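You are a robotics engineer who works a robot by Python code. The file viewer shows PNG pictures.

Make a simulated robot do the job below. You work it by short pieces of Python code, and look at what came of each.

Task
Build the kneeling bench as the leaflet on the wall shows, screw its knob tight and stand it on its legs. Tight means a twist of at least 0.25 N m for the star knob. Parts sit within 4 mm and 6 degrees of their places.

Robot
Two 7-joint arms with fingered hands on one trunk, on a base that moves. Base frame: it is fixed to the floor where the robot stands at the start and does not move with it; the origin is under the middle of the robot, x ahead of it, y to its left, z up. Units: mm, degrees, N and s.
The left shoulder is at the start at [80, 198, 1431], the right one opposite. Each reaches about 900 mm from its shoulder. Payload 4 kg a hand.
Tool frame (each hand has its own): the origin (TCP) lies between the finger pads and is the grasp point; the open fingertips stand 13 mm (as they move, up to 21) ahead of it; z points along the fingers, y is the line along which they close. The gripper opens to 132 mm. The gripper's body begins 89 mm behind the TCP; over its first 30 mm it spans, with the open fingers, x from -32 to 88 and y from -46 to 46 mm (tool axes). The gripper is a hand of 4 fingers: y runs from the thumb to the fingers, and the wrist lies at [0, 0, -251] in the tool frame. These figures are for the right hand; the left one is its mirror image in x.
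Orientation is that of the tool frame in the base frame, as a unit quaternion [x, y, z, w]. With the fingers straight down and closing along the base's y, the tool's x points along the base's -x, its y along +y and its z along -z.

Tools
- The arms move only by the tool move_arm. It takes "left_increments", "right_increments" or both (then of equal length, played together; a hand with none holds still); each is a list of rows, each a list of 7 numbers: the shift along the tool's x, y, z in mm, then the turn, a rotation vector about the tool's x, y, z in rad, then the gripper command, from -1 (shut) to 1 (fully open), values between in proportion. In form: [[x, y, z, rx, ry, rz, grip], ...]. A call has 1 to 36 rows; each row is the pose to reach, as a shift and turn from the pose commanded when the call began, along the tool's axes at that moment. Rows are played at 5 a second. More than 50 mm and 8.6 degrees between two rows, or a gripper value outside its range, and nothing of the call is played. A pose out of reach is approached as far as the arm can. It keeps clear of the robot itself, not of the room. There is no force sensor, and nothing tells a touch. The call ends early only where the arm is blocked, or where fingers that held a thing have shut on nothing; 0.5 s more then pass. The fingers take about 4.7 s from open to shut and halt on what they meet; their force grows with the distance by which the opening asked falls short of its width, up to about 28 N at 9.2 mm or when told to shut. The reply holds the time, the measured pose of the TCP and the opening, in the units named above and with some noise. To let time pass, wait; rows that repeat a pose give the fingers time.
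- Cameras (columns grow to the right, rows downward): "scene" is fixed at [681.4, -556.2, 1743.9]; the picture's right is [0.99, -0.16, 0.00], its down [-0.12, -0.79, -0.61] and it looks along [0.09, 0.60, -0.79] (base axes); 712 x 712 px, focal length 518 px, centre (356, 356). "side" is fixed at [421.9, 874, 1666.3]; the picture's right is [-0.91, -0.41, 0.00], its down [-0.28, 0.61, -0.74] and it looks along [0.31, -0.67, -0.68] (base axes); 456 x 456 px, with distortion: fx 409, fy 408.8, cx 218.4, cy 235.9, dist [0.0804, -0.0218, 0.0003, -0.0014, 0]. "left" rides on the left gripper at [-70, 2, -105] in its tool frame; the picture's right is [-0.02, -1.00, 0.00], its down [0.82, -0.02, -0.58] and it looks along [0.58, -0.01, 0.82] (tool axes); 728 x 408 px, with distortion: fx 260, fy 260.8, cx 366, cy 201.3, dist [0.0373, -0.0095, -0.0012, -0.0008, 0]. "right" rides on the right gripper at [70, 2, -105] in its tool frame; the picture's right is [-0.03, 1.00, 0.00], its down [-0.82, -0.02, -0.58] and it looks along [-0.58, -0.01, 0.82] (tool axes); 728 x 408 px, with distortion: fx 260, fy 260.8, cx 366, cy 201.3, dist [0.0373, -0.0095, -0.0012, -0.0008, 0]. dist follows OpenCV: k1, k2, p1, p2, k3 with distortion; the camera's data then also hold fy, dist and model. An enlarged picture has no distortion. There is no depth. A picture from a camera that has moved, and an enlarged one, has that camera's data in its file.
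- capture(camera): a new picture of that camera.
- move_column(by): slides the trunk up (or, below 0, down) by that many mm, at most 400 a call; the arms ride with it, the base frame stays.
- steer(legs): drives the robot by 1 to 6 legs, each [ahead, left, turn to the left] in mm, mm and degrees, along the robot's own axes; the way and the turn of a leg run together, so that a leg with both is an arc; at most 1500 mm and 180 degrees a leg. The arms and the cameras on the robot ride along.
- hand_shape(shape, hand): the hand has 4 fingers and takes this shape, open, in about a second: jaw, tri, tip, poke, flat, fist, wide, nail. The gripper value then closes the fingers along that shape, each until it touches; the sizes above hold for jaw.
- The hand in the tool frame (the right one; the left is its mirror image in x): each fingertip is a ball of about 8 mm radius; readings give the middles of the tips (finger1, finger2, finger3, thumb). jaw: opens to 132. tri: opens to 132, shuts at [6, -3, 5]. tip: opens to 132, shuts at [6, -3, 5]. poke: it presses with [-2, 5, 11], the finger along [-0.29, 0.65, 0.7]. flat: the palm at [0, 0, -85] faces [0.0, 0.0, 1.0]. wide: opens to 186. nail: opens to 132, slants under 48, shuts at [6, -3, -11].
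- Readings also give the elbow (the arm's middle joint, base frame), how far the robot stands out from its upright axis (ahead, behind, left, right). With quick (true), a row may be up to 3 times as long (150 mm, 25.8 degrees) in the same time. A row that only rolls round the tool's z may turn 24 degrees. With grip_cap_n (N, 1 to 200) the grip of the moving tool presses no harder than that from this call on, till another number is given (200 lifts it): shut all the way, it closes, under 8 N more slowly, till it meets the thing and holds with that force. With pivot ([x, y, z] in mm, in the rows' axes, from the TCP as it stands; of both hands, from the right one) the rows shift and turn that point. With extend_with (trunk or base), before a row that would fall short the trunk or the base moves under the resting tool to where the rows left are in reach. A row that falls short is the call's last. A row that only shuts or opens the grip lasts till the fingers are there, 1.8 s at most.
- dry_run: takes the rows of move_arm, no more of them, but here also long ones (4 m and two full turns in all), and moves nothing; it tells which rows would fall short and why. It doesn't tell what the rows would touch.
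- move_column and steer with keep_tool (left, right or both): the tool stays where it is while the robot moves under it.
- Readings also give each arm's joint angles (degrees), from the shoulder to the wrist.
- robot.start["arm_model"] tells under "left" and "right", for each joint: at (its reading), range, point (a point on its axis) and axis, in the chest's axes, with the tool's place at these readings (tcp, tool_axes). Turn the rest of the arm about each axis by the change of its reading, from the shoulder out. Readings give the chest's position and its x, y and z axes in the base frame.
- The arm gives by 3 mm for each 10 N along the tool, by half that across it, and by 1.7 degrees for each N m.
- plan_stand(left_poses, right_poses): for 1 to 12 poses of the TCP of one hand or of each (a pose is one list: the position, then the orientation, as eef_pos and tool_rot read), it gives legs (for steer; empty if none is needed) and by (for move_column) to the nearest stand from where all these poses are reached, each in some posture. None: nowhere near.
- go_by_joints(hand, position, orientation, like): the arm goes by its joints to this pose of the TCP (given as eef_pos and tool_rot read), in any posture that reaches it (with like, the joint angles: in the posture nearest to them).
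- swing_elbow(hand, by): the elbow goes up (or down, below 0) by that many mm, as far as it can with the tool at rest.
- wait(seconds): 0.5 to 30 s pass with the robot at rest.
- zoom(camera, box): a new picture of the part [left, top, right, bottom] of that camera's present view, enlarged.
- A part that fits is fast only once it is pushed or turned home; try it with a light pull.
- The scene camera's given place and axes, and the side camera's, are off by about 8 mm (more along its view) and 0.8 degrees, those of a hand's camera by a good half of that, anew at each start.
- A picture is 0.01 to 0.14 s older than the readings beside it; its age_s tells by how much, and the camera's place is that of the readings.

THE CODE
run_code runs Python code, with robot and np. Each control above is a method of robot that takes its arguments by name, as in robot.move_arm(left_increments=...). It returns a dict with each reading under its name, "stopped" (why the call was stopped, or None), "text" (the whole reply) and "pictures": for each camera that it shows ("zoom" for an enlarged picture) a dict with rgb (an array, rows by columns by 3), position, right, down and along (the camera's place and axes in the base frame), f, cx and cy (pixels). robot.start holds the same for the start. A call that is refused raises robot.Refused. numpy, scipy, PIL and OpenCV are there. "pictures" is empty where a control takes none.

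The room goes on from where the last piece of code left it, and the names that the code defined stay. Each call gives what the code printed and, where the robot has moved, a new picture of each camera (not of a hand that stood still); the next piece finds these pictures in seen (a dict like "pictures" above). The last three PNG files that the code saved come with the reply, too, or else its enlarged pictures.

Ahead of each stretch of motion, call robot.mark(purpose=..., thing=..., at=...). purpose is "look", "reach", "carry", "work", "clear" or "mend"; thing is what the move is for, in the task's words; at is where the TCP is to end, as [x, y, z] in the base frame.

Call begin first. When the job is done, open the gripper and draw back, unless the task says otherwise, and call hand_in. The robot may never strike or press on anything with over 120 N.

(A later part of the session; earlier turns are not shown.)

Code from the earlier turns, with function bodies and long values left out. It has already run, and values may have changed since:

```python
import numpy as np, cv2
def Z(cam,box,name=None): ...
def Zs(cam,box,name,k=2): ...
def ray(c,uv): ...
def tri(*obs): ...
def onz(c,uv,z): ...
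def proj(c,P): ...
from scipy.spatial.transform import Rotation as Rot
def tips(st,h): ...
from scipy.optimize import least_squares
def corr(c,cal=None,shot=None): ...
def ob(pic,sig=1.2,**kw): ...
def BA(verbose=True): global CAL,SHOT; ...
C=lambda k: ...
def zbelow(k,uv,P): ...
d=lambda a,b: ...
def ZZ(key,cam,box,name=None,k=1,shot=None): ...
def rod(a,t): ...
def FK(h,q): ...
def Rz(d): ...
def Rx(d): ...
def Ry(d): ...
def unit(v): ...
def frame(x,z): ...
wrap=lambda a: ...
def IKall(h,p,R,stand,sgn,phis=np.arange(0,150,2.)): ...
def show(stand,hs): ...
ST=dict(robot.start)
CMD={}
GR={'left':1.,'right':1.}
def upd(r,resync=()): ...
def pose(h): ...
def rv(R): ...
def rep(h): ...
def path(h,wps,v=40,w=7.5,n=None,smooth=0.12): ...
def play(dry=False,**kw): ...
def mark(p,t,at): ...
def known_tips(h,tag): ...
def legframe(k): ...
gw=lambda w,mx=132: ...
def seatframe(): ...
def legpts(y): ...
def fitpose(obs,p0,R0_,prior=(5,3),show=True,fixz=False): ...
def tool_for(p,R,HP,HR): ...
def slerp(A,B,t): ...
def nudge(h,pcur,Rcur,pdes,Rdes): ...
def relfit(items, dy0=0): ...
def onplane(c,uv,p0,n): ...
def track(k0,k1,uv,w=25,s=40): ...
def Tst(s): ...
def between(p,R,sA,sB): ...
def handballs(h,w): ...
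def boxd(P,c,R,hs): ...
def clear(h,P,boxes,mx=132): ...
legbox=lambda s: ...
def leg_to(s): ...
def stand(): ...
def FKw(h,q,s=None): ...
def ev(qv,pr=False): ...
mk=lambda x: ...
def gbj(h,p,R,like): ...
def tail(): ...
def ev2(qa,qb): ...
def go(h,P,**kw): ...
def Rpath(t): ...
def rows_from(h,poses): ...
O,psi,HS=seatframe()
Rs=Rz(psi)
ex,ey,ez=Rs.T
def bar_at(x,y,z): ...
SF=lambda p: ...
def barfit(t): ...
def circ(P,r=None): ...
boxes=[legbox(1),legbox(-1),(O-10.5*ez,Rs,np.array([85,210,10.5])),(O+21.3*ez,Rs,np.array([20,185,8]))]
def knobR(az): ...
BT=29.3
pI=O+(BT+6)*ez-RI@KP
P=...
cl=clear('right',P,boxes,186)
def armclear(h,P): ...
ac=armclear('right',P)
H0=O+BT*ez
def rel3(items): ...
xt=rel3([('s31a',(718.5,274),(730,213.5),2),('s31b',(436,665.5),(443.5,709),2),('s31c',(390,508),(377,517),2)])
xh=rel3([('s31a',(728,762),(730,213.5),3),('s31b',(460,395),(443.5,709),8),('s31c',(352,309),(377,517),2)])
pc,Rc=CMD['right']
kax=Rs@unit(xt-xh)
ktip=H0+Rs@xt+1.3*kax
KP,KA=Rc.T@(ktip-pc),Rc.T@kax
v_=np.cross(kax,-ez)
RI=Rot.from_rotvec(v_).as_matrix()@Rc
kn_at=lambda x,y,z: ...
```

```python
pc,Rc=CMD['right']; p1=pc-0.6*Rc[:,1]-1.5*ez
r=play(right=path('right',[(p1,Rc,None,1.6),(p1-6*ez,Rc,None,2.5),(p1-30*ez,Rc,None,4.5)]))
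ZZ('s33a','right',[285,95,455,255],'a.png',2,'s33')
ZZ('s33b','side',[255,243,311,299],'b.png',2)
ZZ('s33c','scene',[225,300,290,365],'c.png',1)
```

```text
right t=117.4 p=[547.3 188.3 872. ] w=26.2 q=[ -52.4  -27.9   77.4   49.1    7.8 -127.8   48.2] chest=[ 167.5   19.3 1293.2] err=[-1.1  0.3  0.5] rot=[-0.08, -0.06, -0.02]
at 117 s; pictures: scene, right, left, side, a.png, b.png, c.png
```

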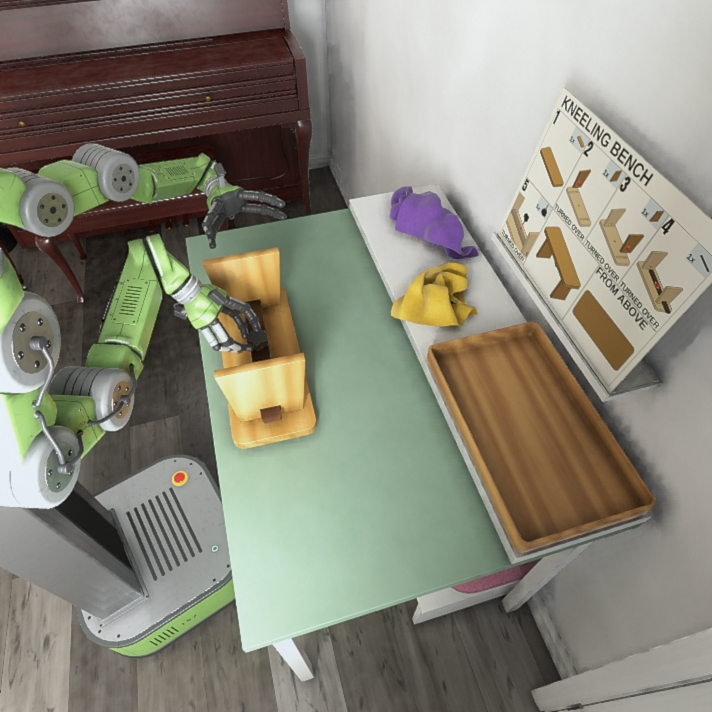

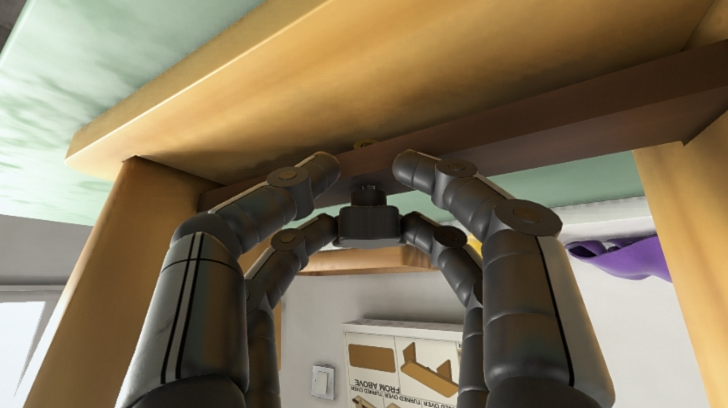

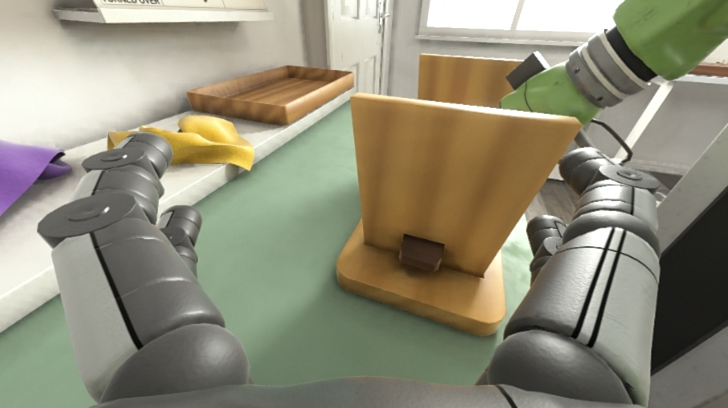

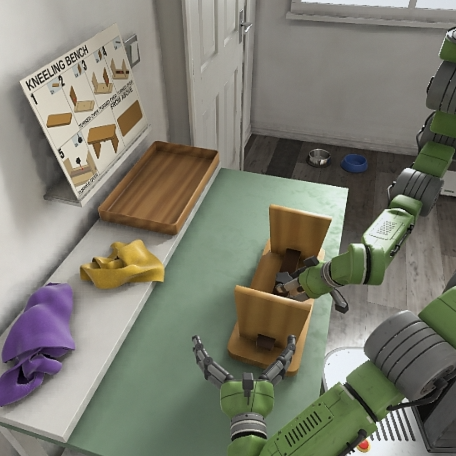

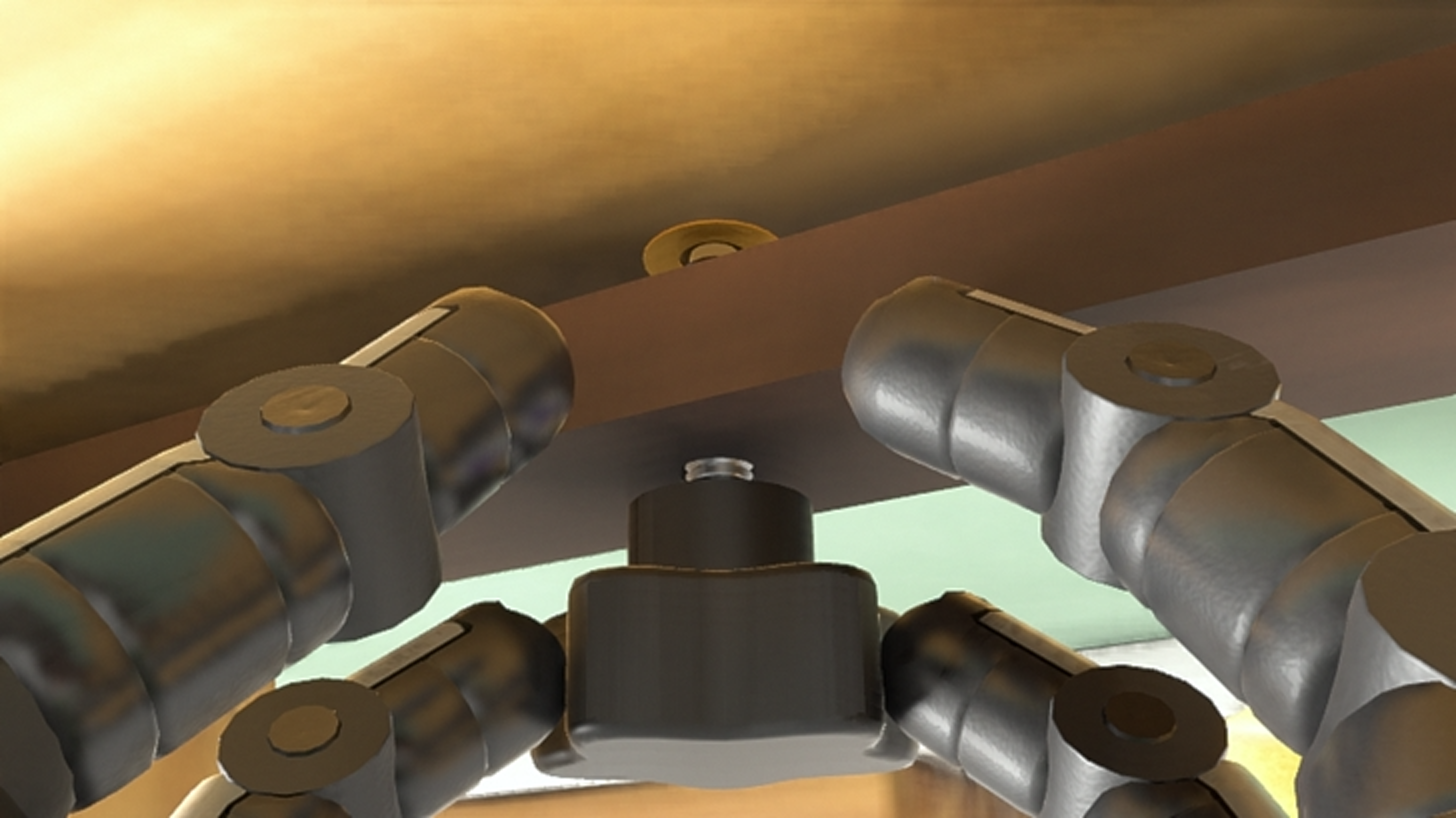

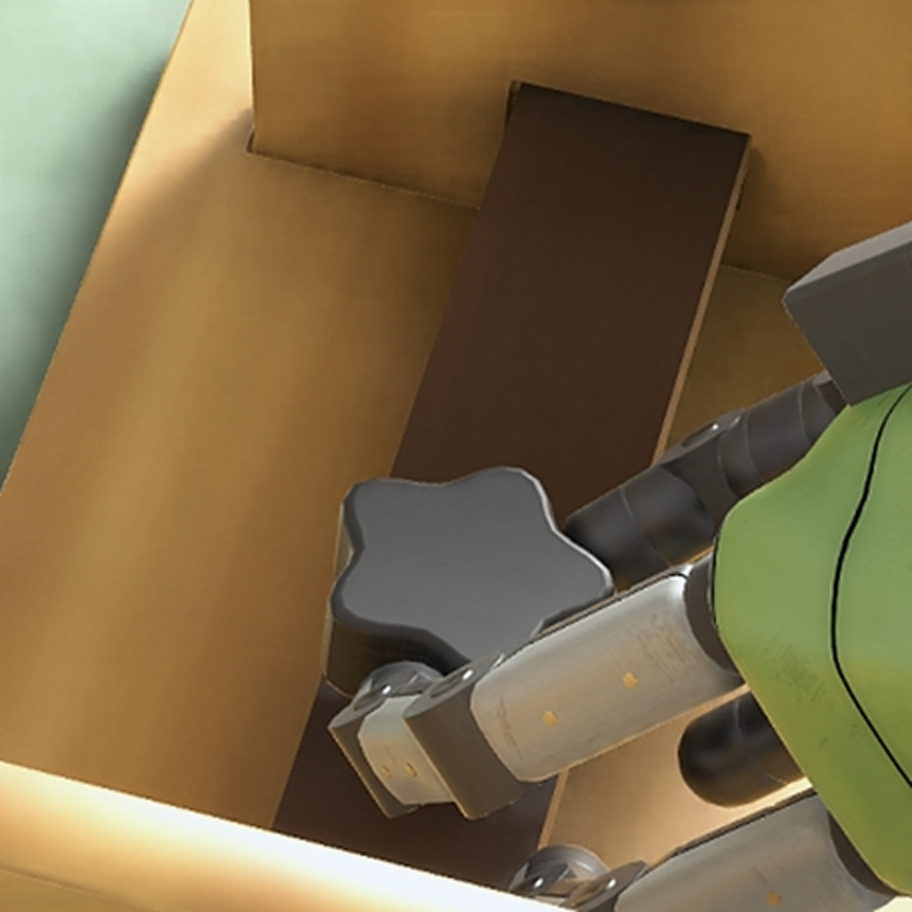

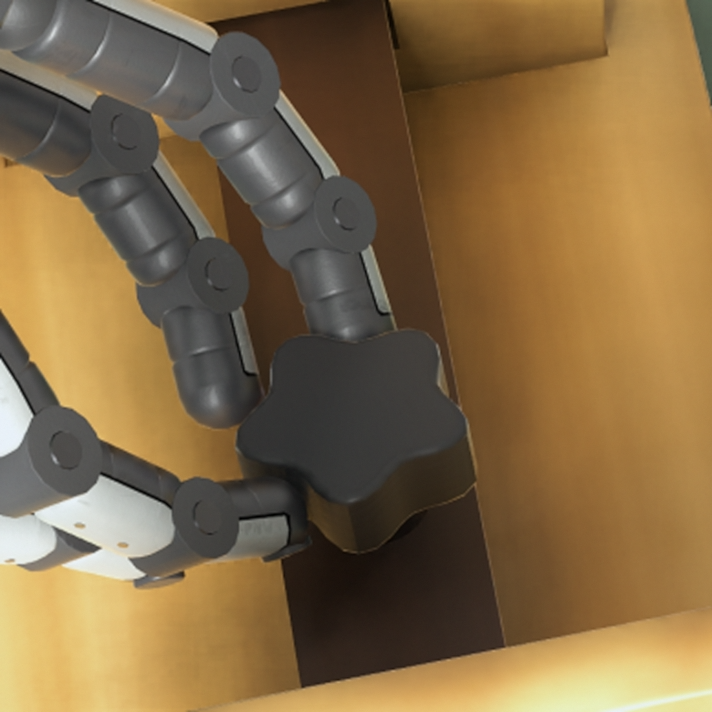

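```python
pc,Rc=CMD['right']
HC=H0+Rs@[0.2,0,25.5]
c0=Rc.T@(HC-pc); print(c0)
xh_=unit(Rc[:,0]*[1,1,0]); RV=frame(xh_,-ez)
o=IKall('right',HC+4*ez,RV,stand(),-1); print(o[0],o[-1])
WIND=175
W=[]
for t in np.linspace(0,1,11)[1:]:
    u=min(1,t/0.4); R_=Rz(WIND*t)@slerp(Rc,RV,u); W.append((HC-R_@(c0*(1-u)+np.array([0,0,3.5])*u),R_,gw(64-8*t,186)))
o=IKall('right',W[-1][0],W[-1][1],stand(),-1); print(o[0],o[-1])
mark('reach','star knob',W[-1][0])
r=play(right=[(pc-0.6*ez,Rc,GR['right']),(pc-0.6*ez,Rc,gw(64,186))])
P=path('right',W,w=8)
print(clear('right',P,boxes,186))
if ST['right_gripper_width']>52:
    r=go('right',P); print(ST['right_fingertips']); print([l for l in r['text'].split('\n') if 'allow' in l])
ZZ('s34a','right',[270,110,470,270],'a.png',2,'s34')
ZZ('s34b','side',[255,243,311,299],'b.png',2)
ZZ('s34c','scene',[225,300,290,365],'c.png',1)
```

```text
[-24.8   0.2  11.1]
[ -25.4  -28.    94.3   33.7   43.5 -124.4   26.2] [ -25.4   -3.4   37.5   85.9   90.  -180.    72.7]
[ -25.4  -28.    94.1   33.9   43.5 -124.4 -148.8] [ -25.4   -3.3   37.1   86.1   90.  -180.  -102.3]
right t=118.9 p=[547.  186.  873.9] w=64.0 q=[ -52.3  -28.6   77.6   49.9    7.6 -127.3   47.6] chest=[ 166.6   17.4 1292.2] err=[-1.4 -2.   3. ] rot=[0.41, -0.01, 0.38]
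[-4, -1, 3, 7, 8, 8, 10, 12, 13, 13, 14, 14, 14, 16, 18, 19, 17, 15, 14, 14, 14, 14, 14, 14]
24 rows: every row is in reach
right fingertips at the last pose, as now bent (base frame): [[570.0, 131.0, 875.0], [539.0, 150.0, 875.0], [576.0, 221.0, 875.0], [608.0, 204.0, 875.0]]
right t=124.0 p=[574.5 177.1 880.3] w=55.9 q=[ -25.6  -17.    64.4   66.    61.5 -150.  -130.1] chest=[ 170.2   18.5 1292.1] err=[ 1.5 -1.1 -0.9] rot=[-0.36, -0.03, -0.22]
[[17.6, 35.5, 5.0], [-18.5, 35.8, 4.9], [-18.7, -36.5, 5.6], [17.4, -36.3, 5.2]]
["right joints allow a turn about the tool's z of: [320.0, -50.0]"]
at 124 s; pictures: scene, right, left, side, a.png, b.png, c.png
```

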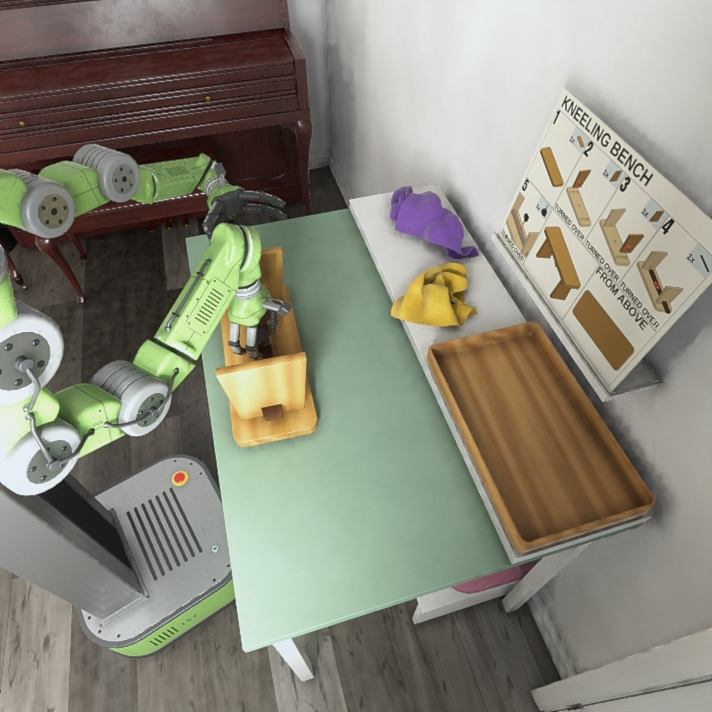

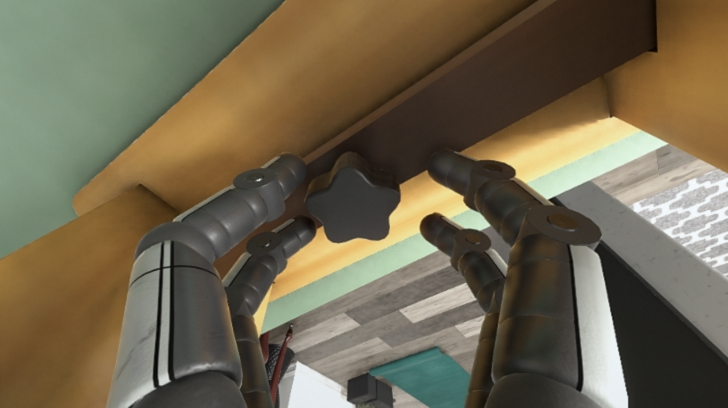

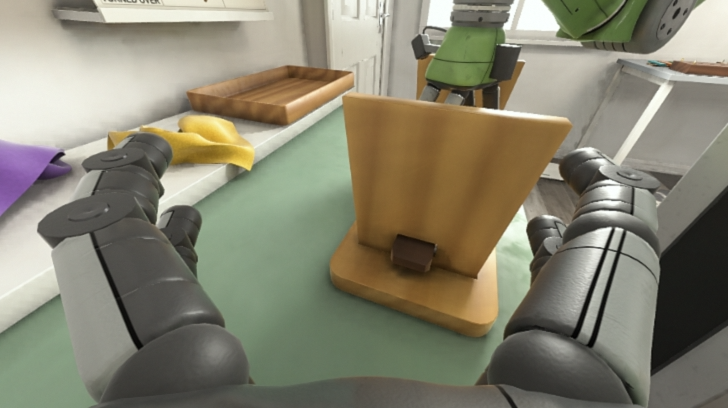

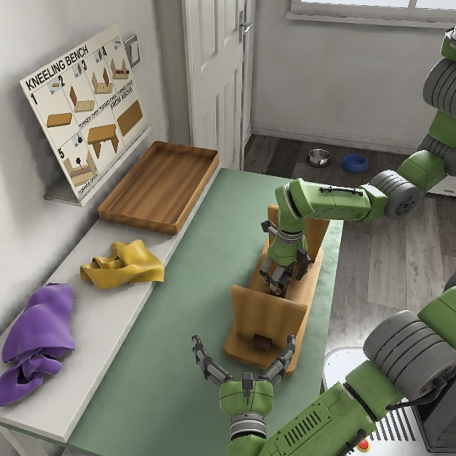

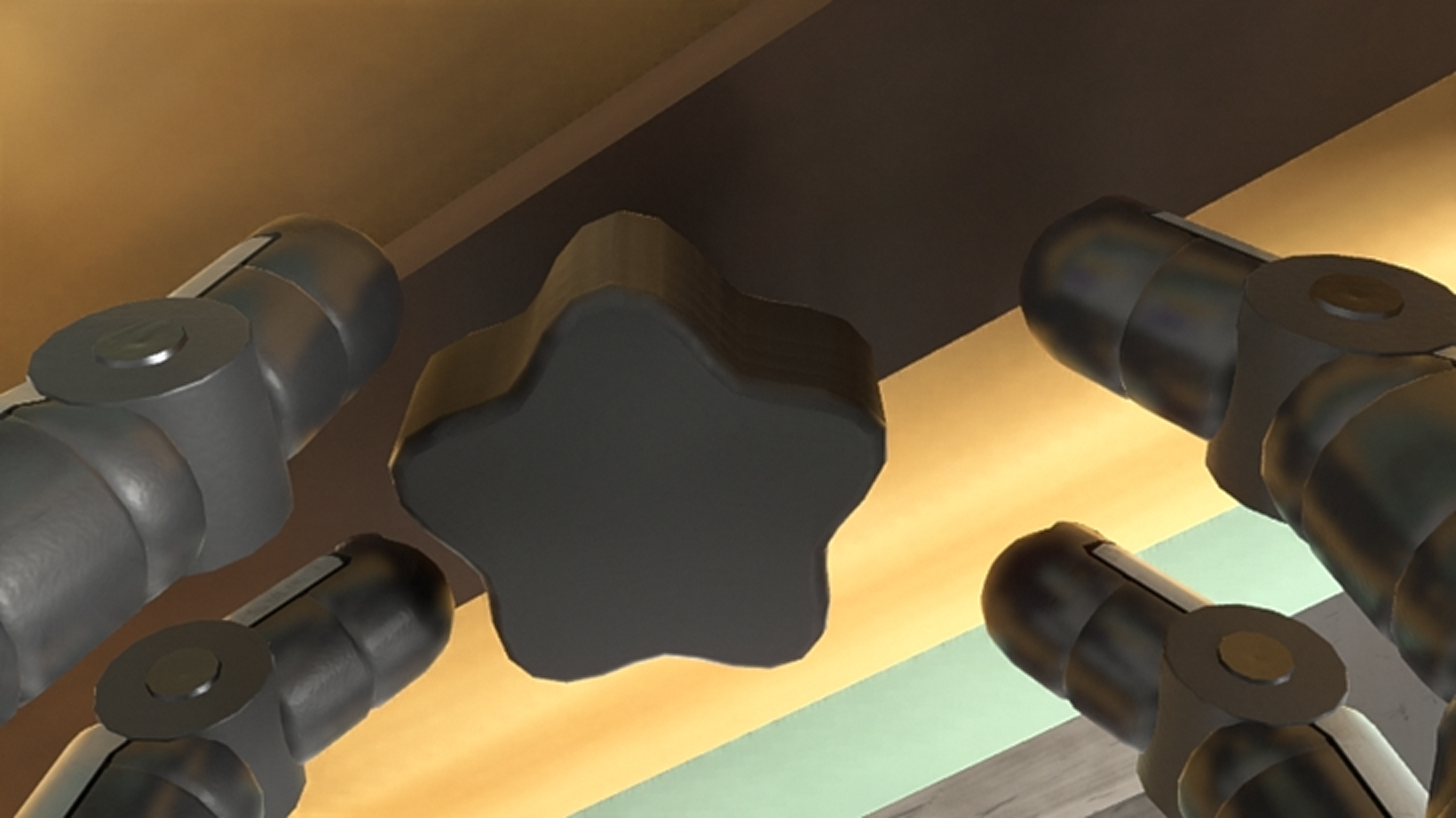

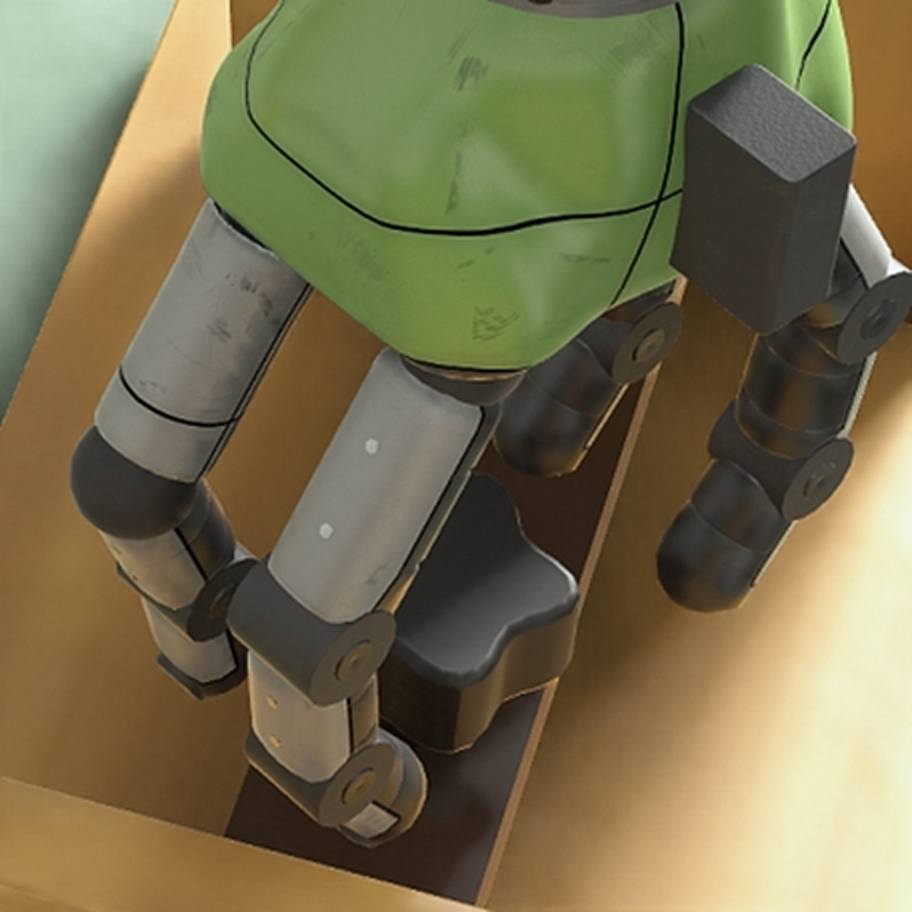

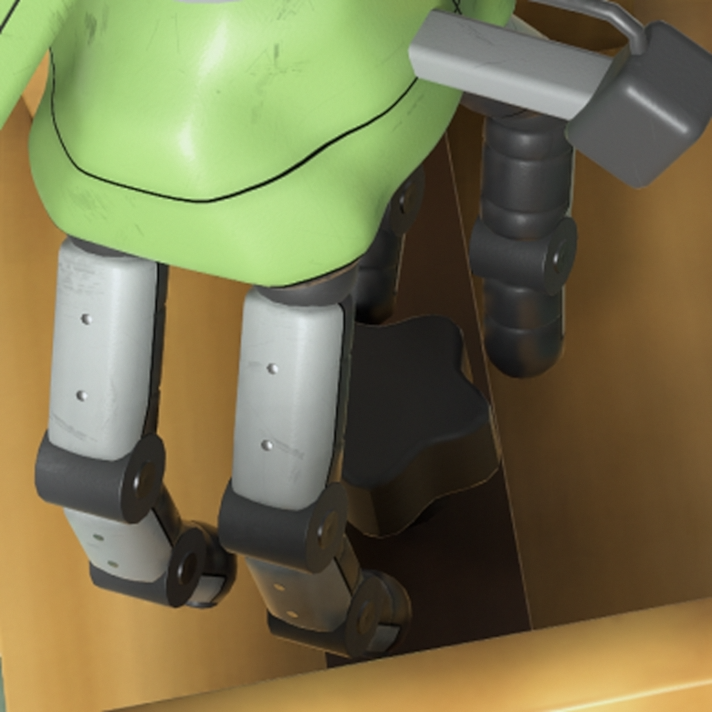

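```python
ZZ('s35a','scene',[212,335,330,453],'a.png',2)
ZZ('s35b','side',[218,278,318,378],'b.png',3)
```

```text
at 124 s; pictures: a.png, b.png
```

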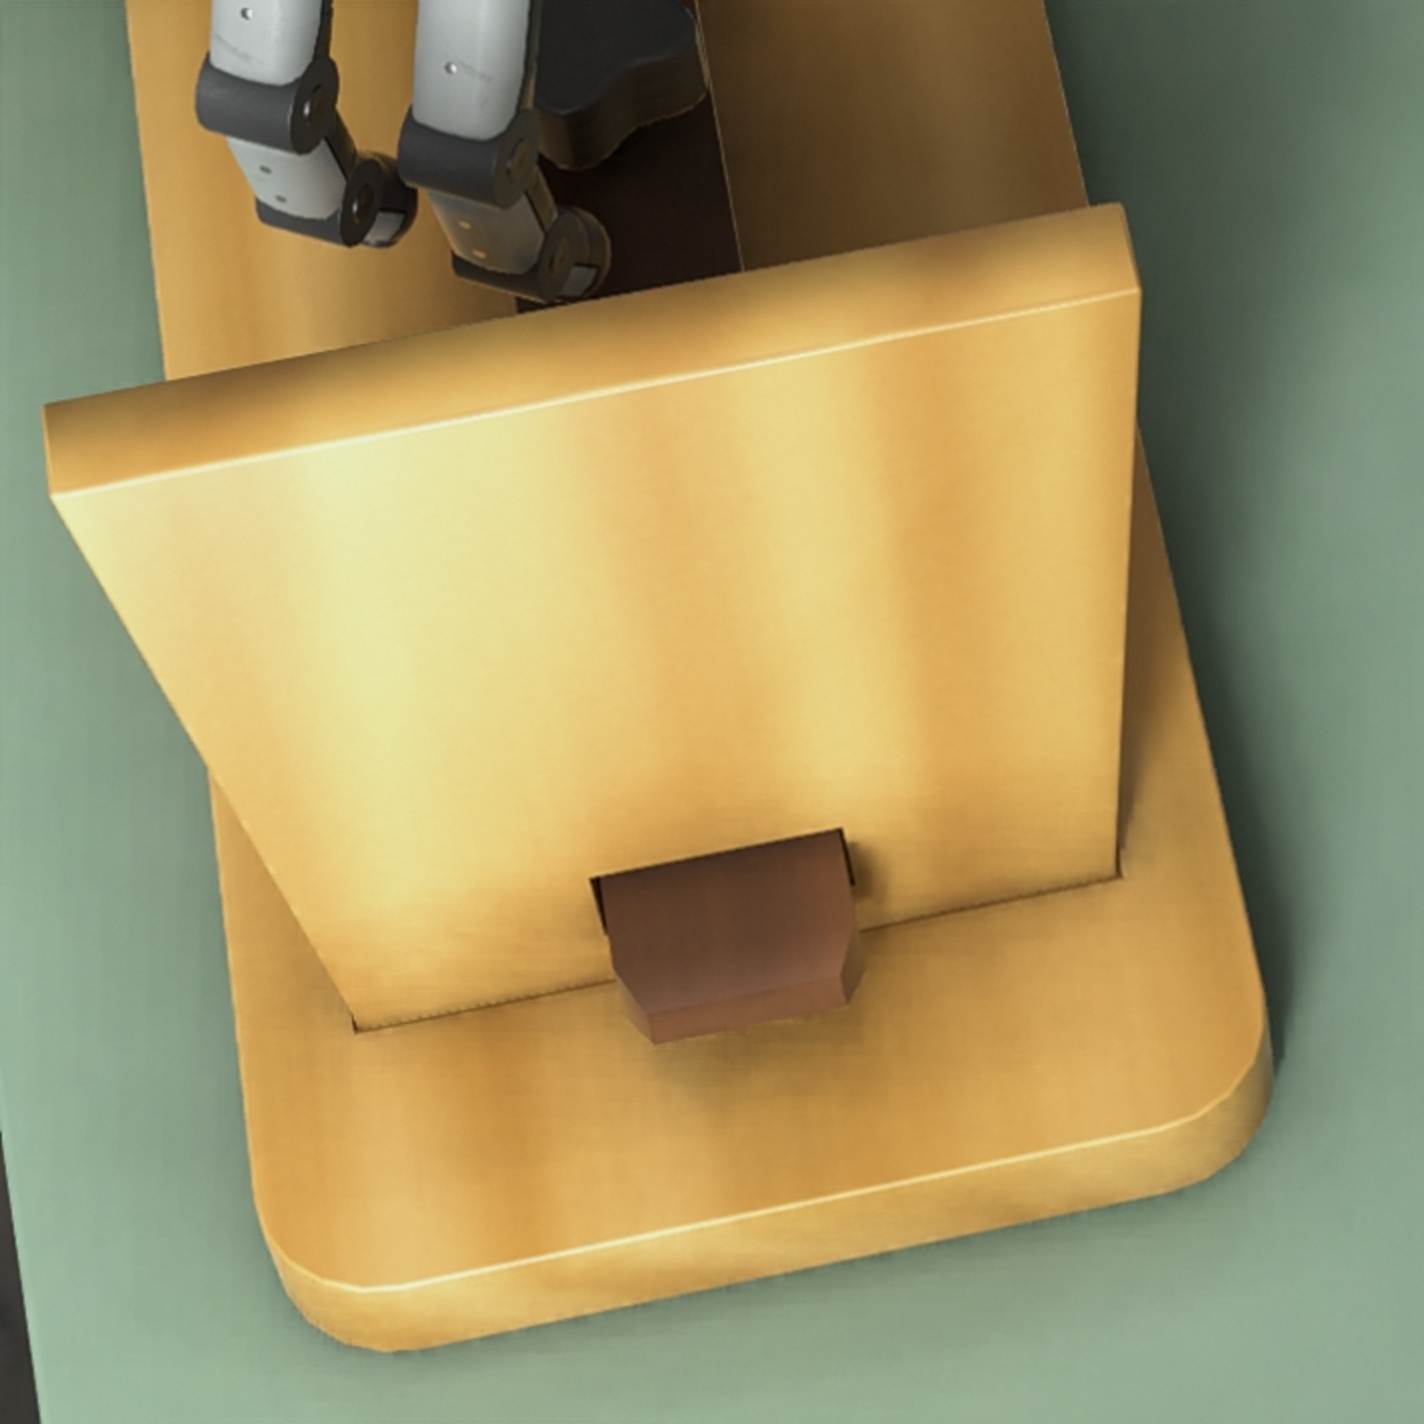

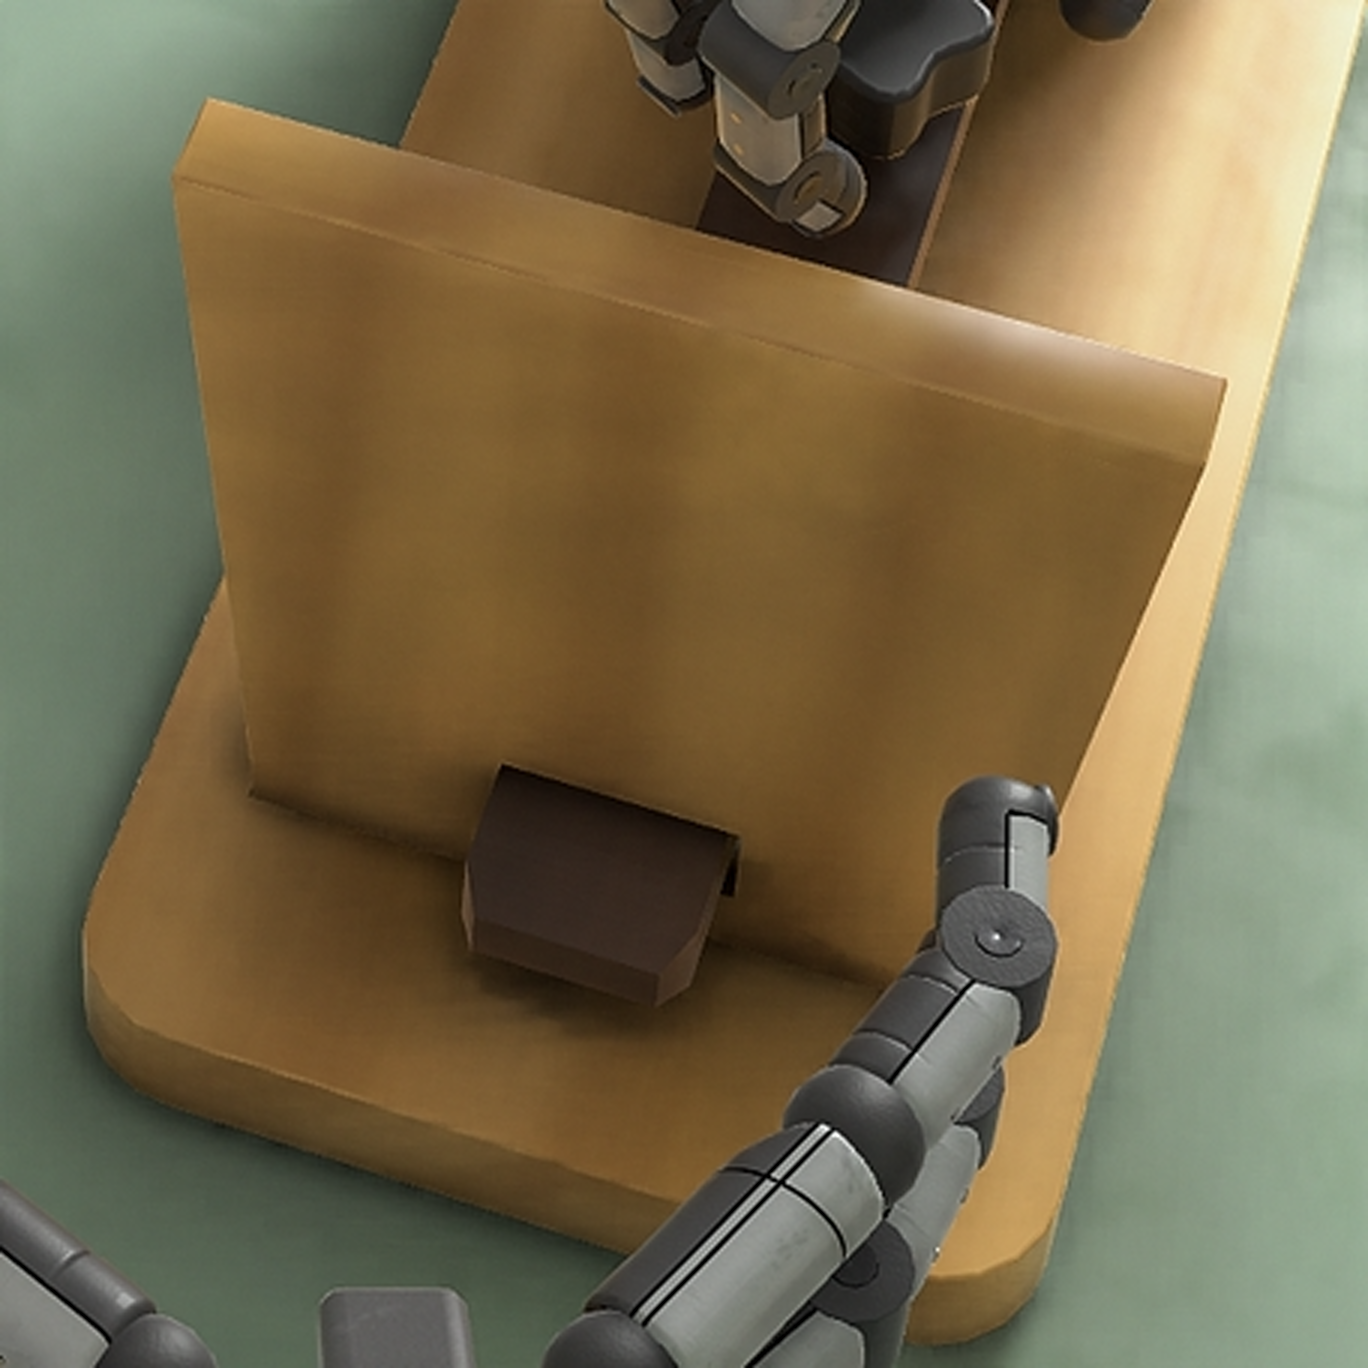

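```python
O0,psi0=O.copy(),psi
def setseat(p,R):
    global O,psi,Rs,ex,ey,ez,H0,boxes
    O=p; psi=np.degrees(np.arctan2(R[1,0],R[0,0])); Rs=Rz(psi); ex,ey,ez=Rs.T; H0=O+BT*ez
    boxes=[legbox(1),legbox(-1),(O-10.5*ez,Rs,np.array([85,210,10.5])),(O+21.3*ez,Rs,np.array([20,185,8]))]; print('seat',O,round(psi,2))
ref=[SF(onz(C('s24a'),uv,O[2])) for uv in [(338,1176),(1107,1009)]]+[SF(onz(C('s27c'),(66,326),O[2]))]; print(ref)
p,R=fitpose([('s35a',ref[0],(354,1034),1.5),('s35a',ref[1],(1123,877),1.5),('s35b',ref[2],(247,794),2)],O,Rs,prior=(20,10),fixz=True)
setseat(p,R)
print('bar',[SF(onz(C('s35a'),uv,O[2]+26.3)) for uv in [(648,1014),(839,976)]],[SF(onz(C('s35b'),uv,O[2]+26.3)) for uv in [(476,922),(659,975)]])
print('leg tops',[SF(onz(C('s35a'),uv,O[2]+160.7)) for uv in [(52,498),(1141,289),(44,404),(1121,202)]],[SF(onz(C('s35b'),uv,O[2]+160.7)) for uv in [(172,174),(207,97),(1227,379),(1203,470)]])
lob=[(613,290),(878,428),(805,655),(535,675),(397,455)]
for z in (64,66): 
    L_=np.array([SF(onz(C('s34a'),uv,O[2]+z-1)) for uv in lob]); print(z,L_.mean(0),np.linalg.norm(L_-L_.mean(0),axis=1))
print(SF(tri((C('s34a'),(646,505)),(C('s34c'),(376,396)),(C('s34b'),(438,570)))[0]),tri((C('s34a'),(646,505)),(C('s34c'),(376,396)),(C('s34b'),(438,570)))[1])
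print(SF(pose('right')[0]),SF(CMD['right'][0]))
```

```text
[array([ -65.8, -159.9,    0. ]), array([  65.5, -159.9,    0. ]), array([ 65.8, 159.8,   0. ])]
res [ 0.   0.   0.   0.2 -0.1  0.3]
seat [578.  181.1 822.9] 4.51
bar [array([ -15.5, -183.9,   26.3]), array([  16. , -184.1,   26.3])] [array([ 17. , 187.1,  26.3]), array([-14.2, 186.4,  26.3])]
leg tops [array([ -81.2, -158.9,  160.7]), array([  82.1, -158.7,  160.7]), array([ -81.1, -141.3,  160.7]), array([  82. , -141.6,  160.7])] [array([ 81.9, 158.8, 160.7]), array([ 81.8, 142. , 160.7]), array([-81.1, 142.4, 160.7]), array([-81.1, 160.3, 160.7])]
64 [ 1.1 -0.6 63. ] [22.5 22.3 23.2 23.3 22.7]
66 [ 2.3 -1.5 65. ] [22.1 21.8 22.7 22.8 22.2]
[-0.1 -0.3 62.1] [1.2, 0.5, 1.2]
[-3.8 -3.7 57.4] [-5.3 -2.5 58.3]
at 124 s; pictures: none, as the robot has not moved
```

```python
pc,Rc=CMD['right']; PS=pc+Rs@[4.4,3.4,-0.3]; RS0=Rz(18)@Rc
mark('work','star knob',PS)
r=play(right=path('right',[(PS,RS0,gw(52,186))],v=3))
ZZ('s36a','right',[270,110,470,270],'a.png',1,'s36')
r=play(right=[(PS,RS0,gw(12,186))],grip_cap_n=12); print(ST['right_fingertips'])
ZZ('s37a','right',[270,110,470,270],'b.png',2,'s37')
ZZ('s37c','scene',[225,300,290,365],'c.png',1)
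```

```text
right t=125.1 p=[577.7 181.  879.1] w=52.1 q=[ -25.5  -14.    60.4   67.9   63.5 -152.1 -146.5] chest=[ 170.2   18.5 1292.1] err=[ 0.6 -0.9 -1.8] rot=[-0.11, 0.01, -0.08]
right t=126.4 p=[576.5 183.  879.1] w=29.4 q=[ -25.6  -14.    60.2   68.1   63.3 -151.9 -146.6] chest=[ 169.3   19.6 1291.8] err=[-0.6  1.1 -1.8] rot=[-0.11, 0.01, -0.08]
[[17.5, 18.3, 4.0], [-18.8, 19.1, 4.1], [-17.1, -20.4, 4.4], [19.3, -21.3, 4.4]]
at 126 s; pictures: scene, right, left, side, a.png, b.png, c.png
```

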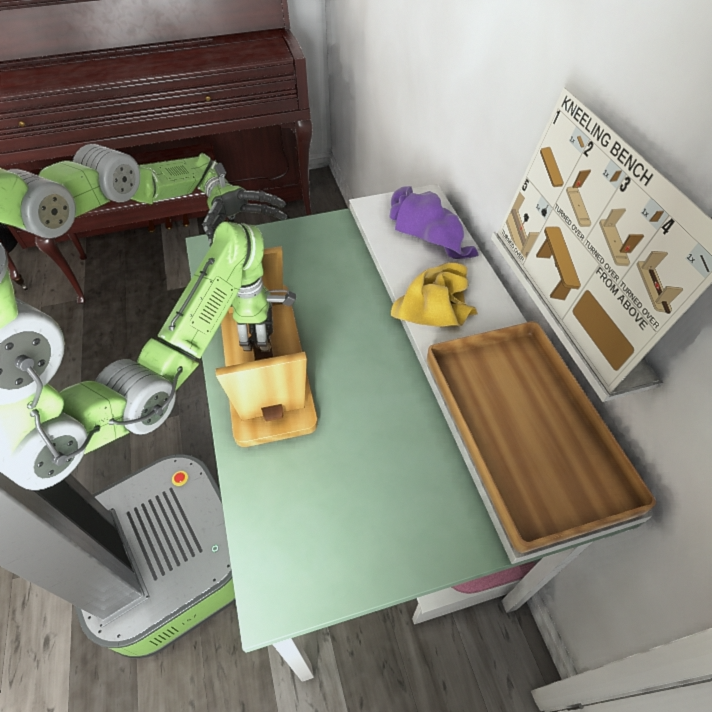

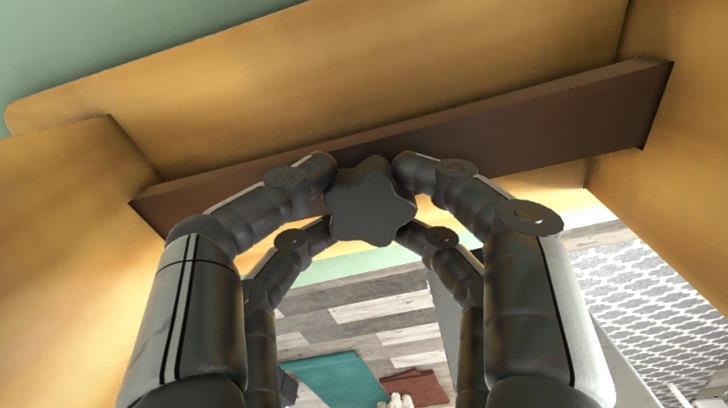

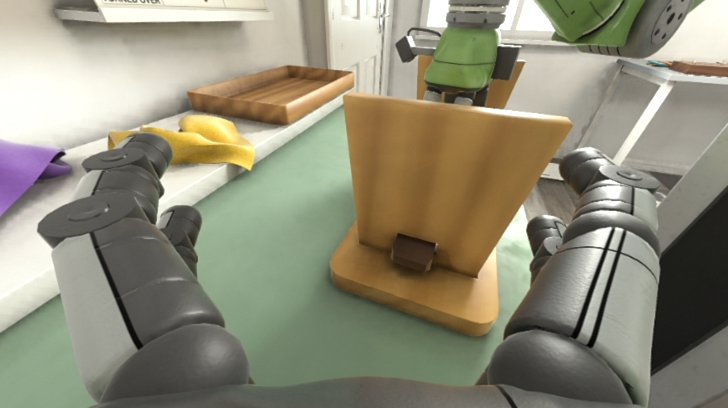

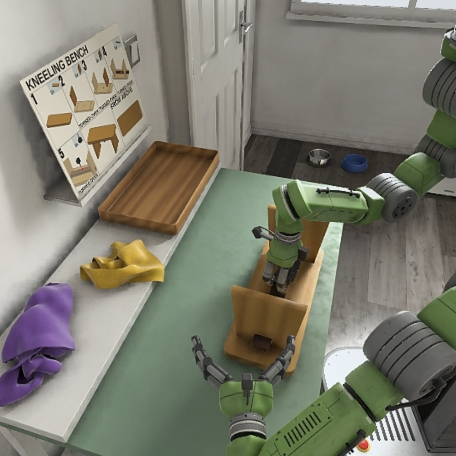

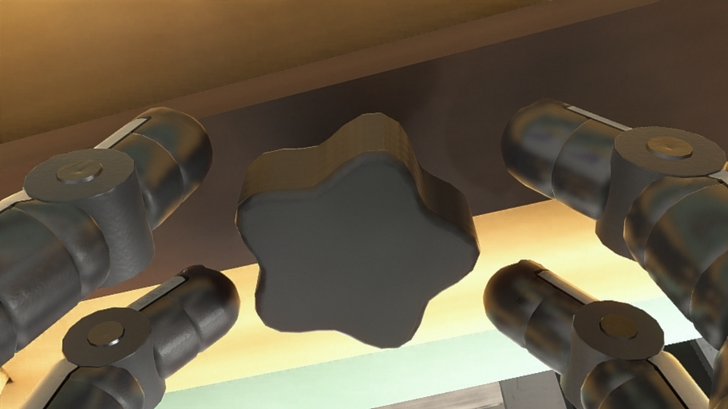

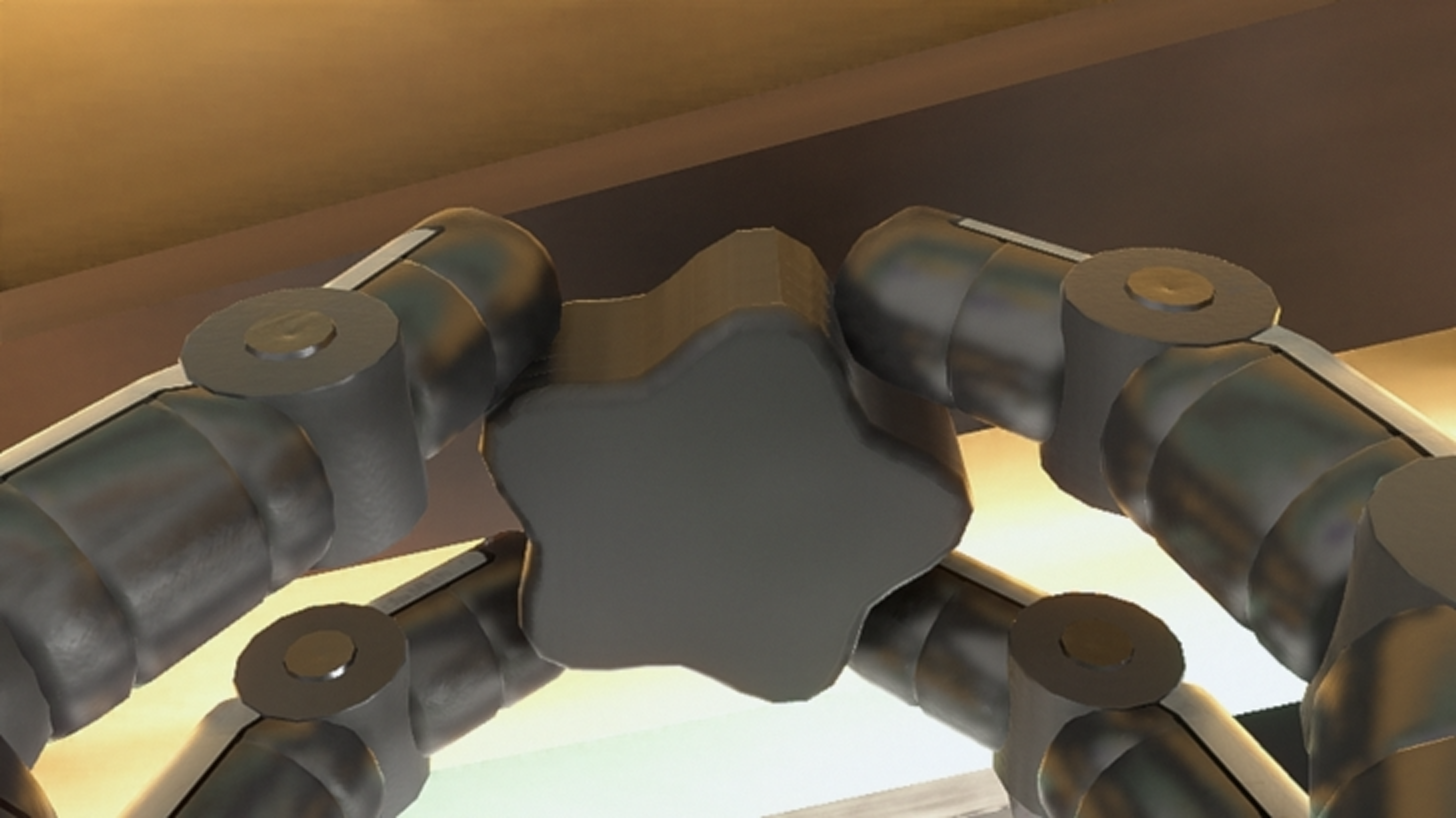

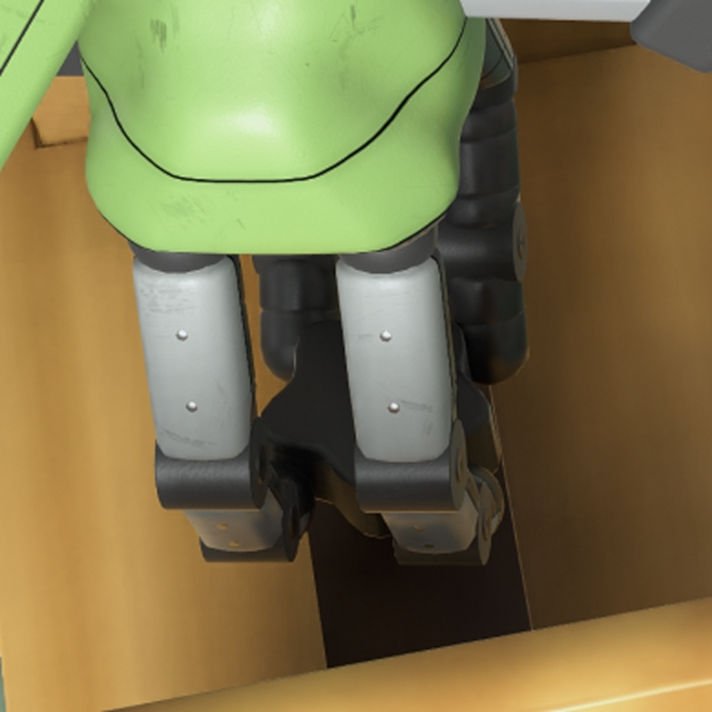

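```python
def roll(h,deg,dz=0,g=None,step=22,**kw):
    pc,Rc=CMD[h]; N=max(1,int(np.ceil(abs(deg)/step))+(1 if abs(deg)>60 else 0))
    vel=np.ones(N)
    if N>3: vel[0]=vel[-1]=0.5
    T=np.cumsum(vel)/vel.sum()
    P=[(pc+[0,0,dz*t],Rc@Rz(deg*t),GR[h] if g is None else g) for t in T]
    r=play(**{h:P},**kw); print([l for l in r['text'].split('\n') if 'allow' in l or 'reach' in l]); return r
try: r=roll('right',300,dz=-1.6)
except robot.Refused as e:
    print(e)
ZZ('s38a','right',[270,110,470,270],'a.png',2,'s38')
ZZ('s38b','side',[255,243,311,299],'b.png',2)
ZZ('s38c','scene',[225,300,290,365],'c.png',1)
```

```text
right t=130.1 p=[575.8 180.3 877.9] w=28.4 q=[ -25.6  -26.2   89.    39.9   45.8 -128.4  136. ] chest=[ 167.7   18.7 1292.8] err=[-1.3 -1.6 -1.4] rot=[-0.11, -0.31, -0.11]
["right joints allow a turn about the tool's z of: [40.0, -330.0]"]
at 130 s; pictures: scene, right, side, a.png, b.png, c.png
```

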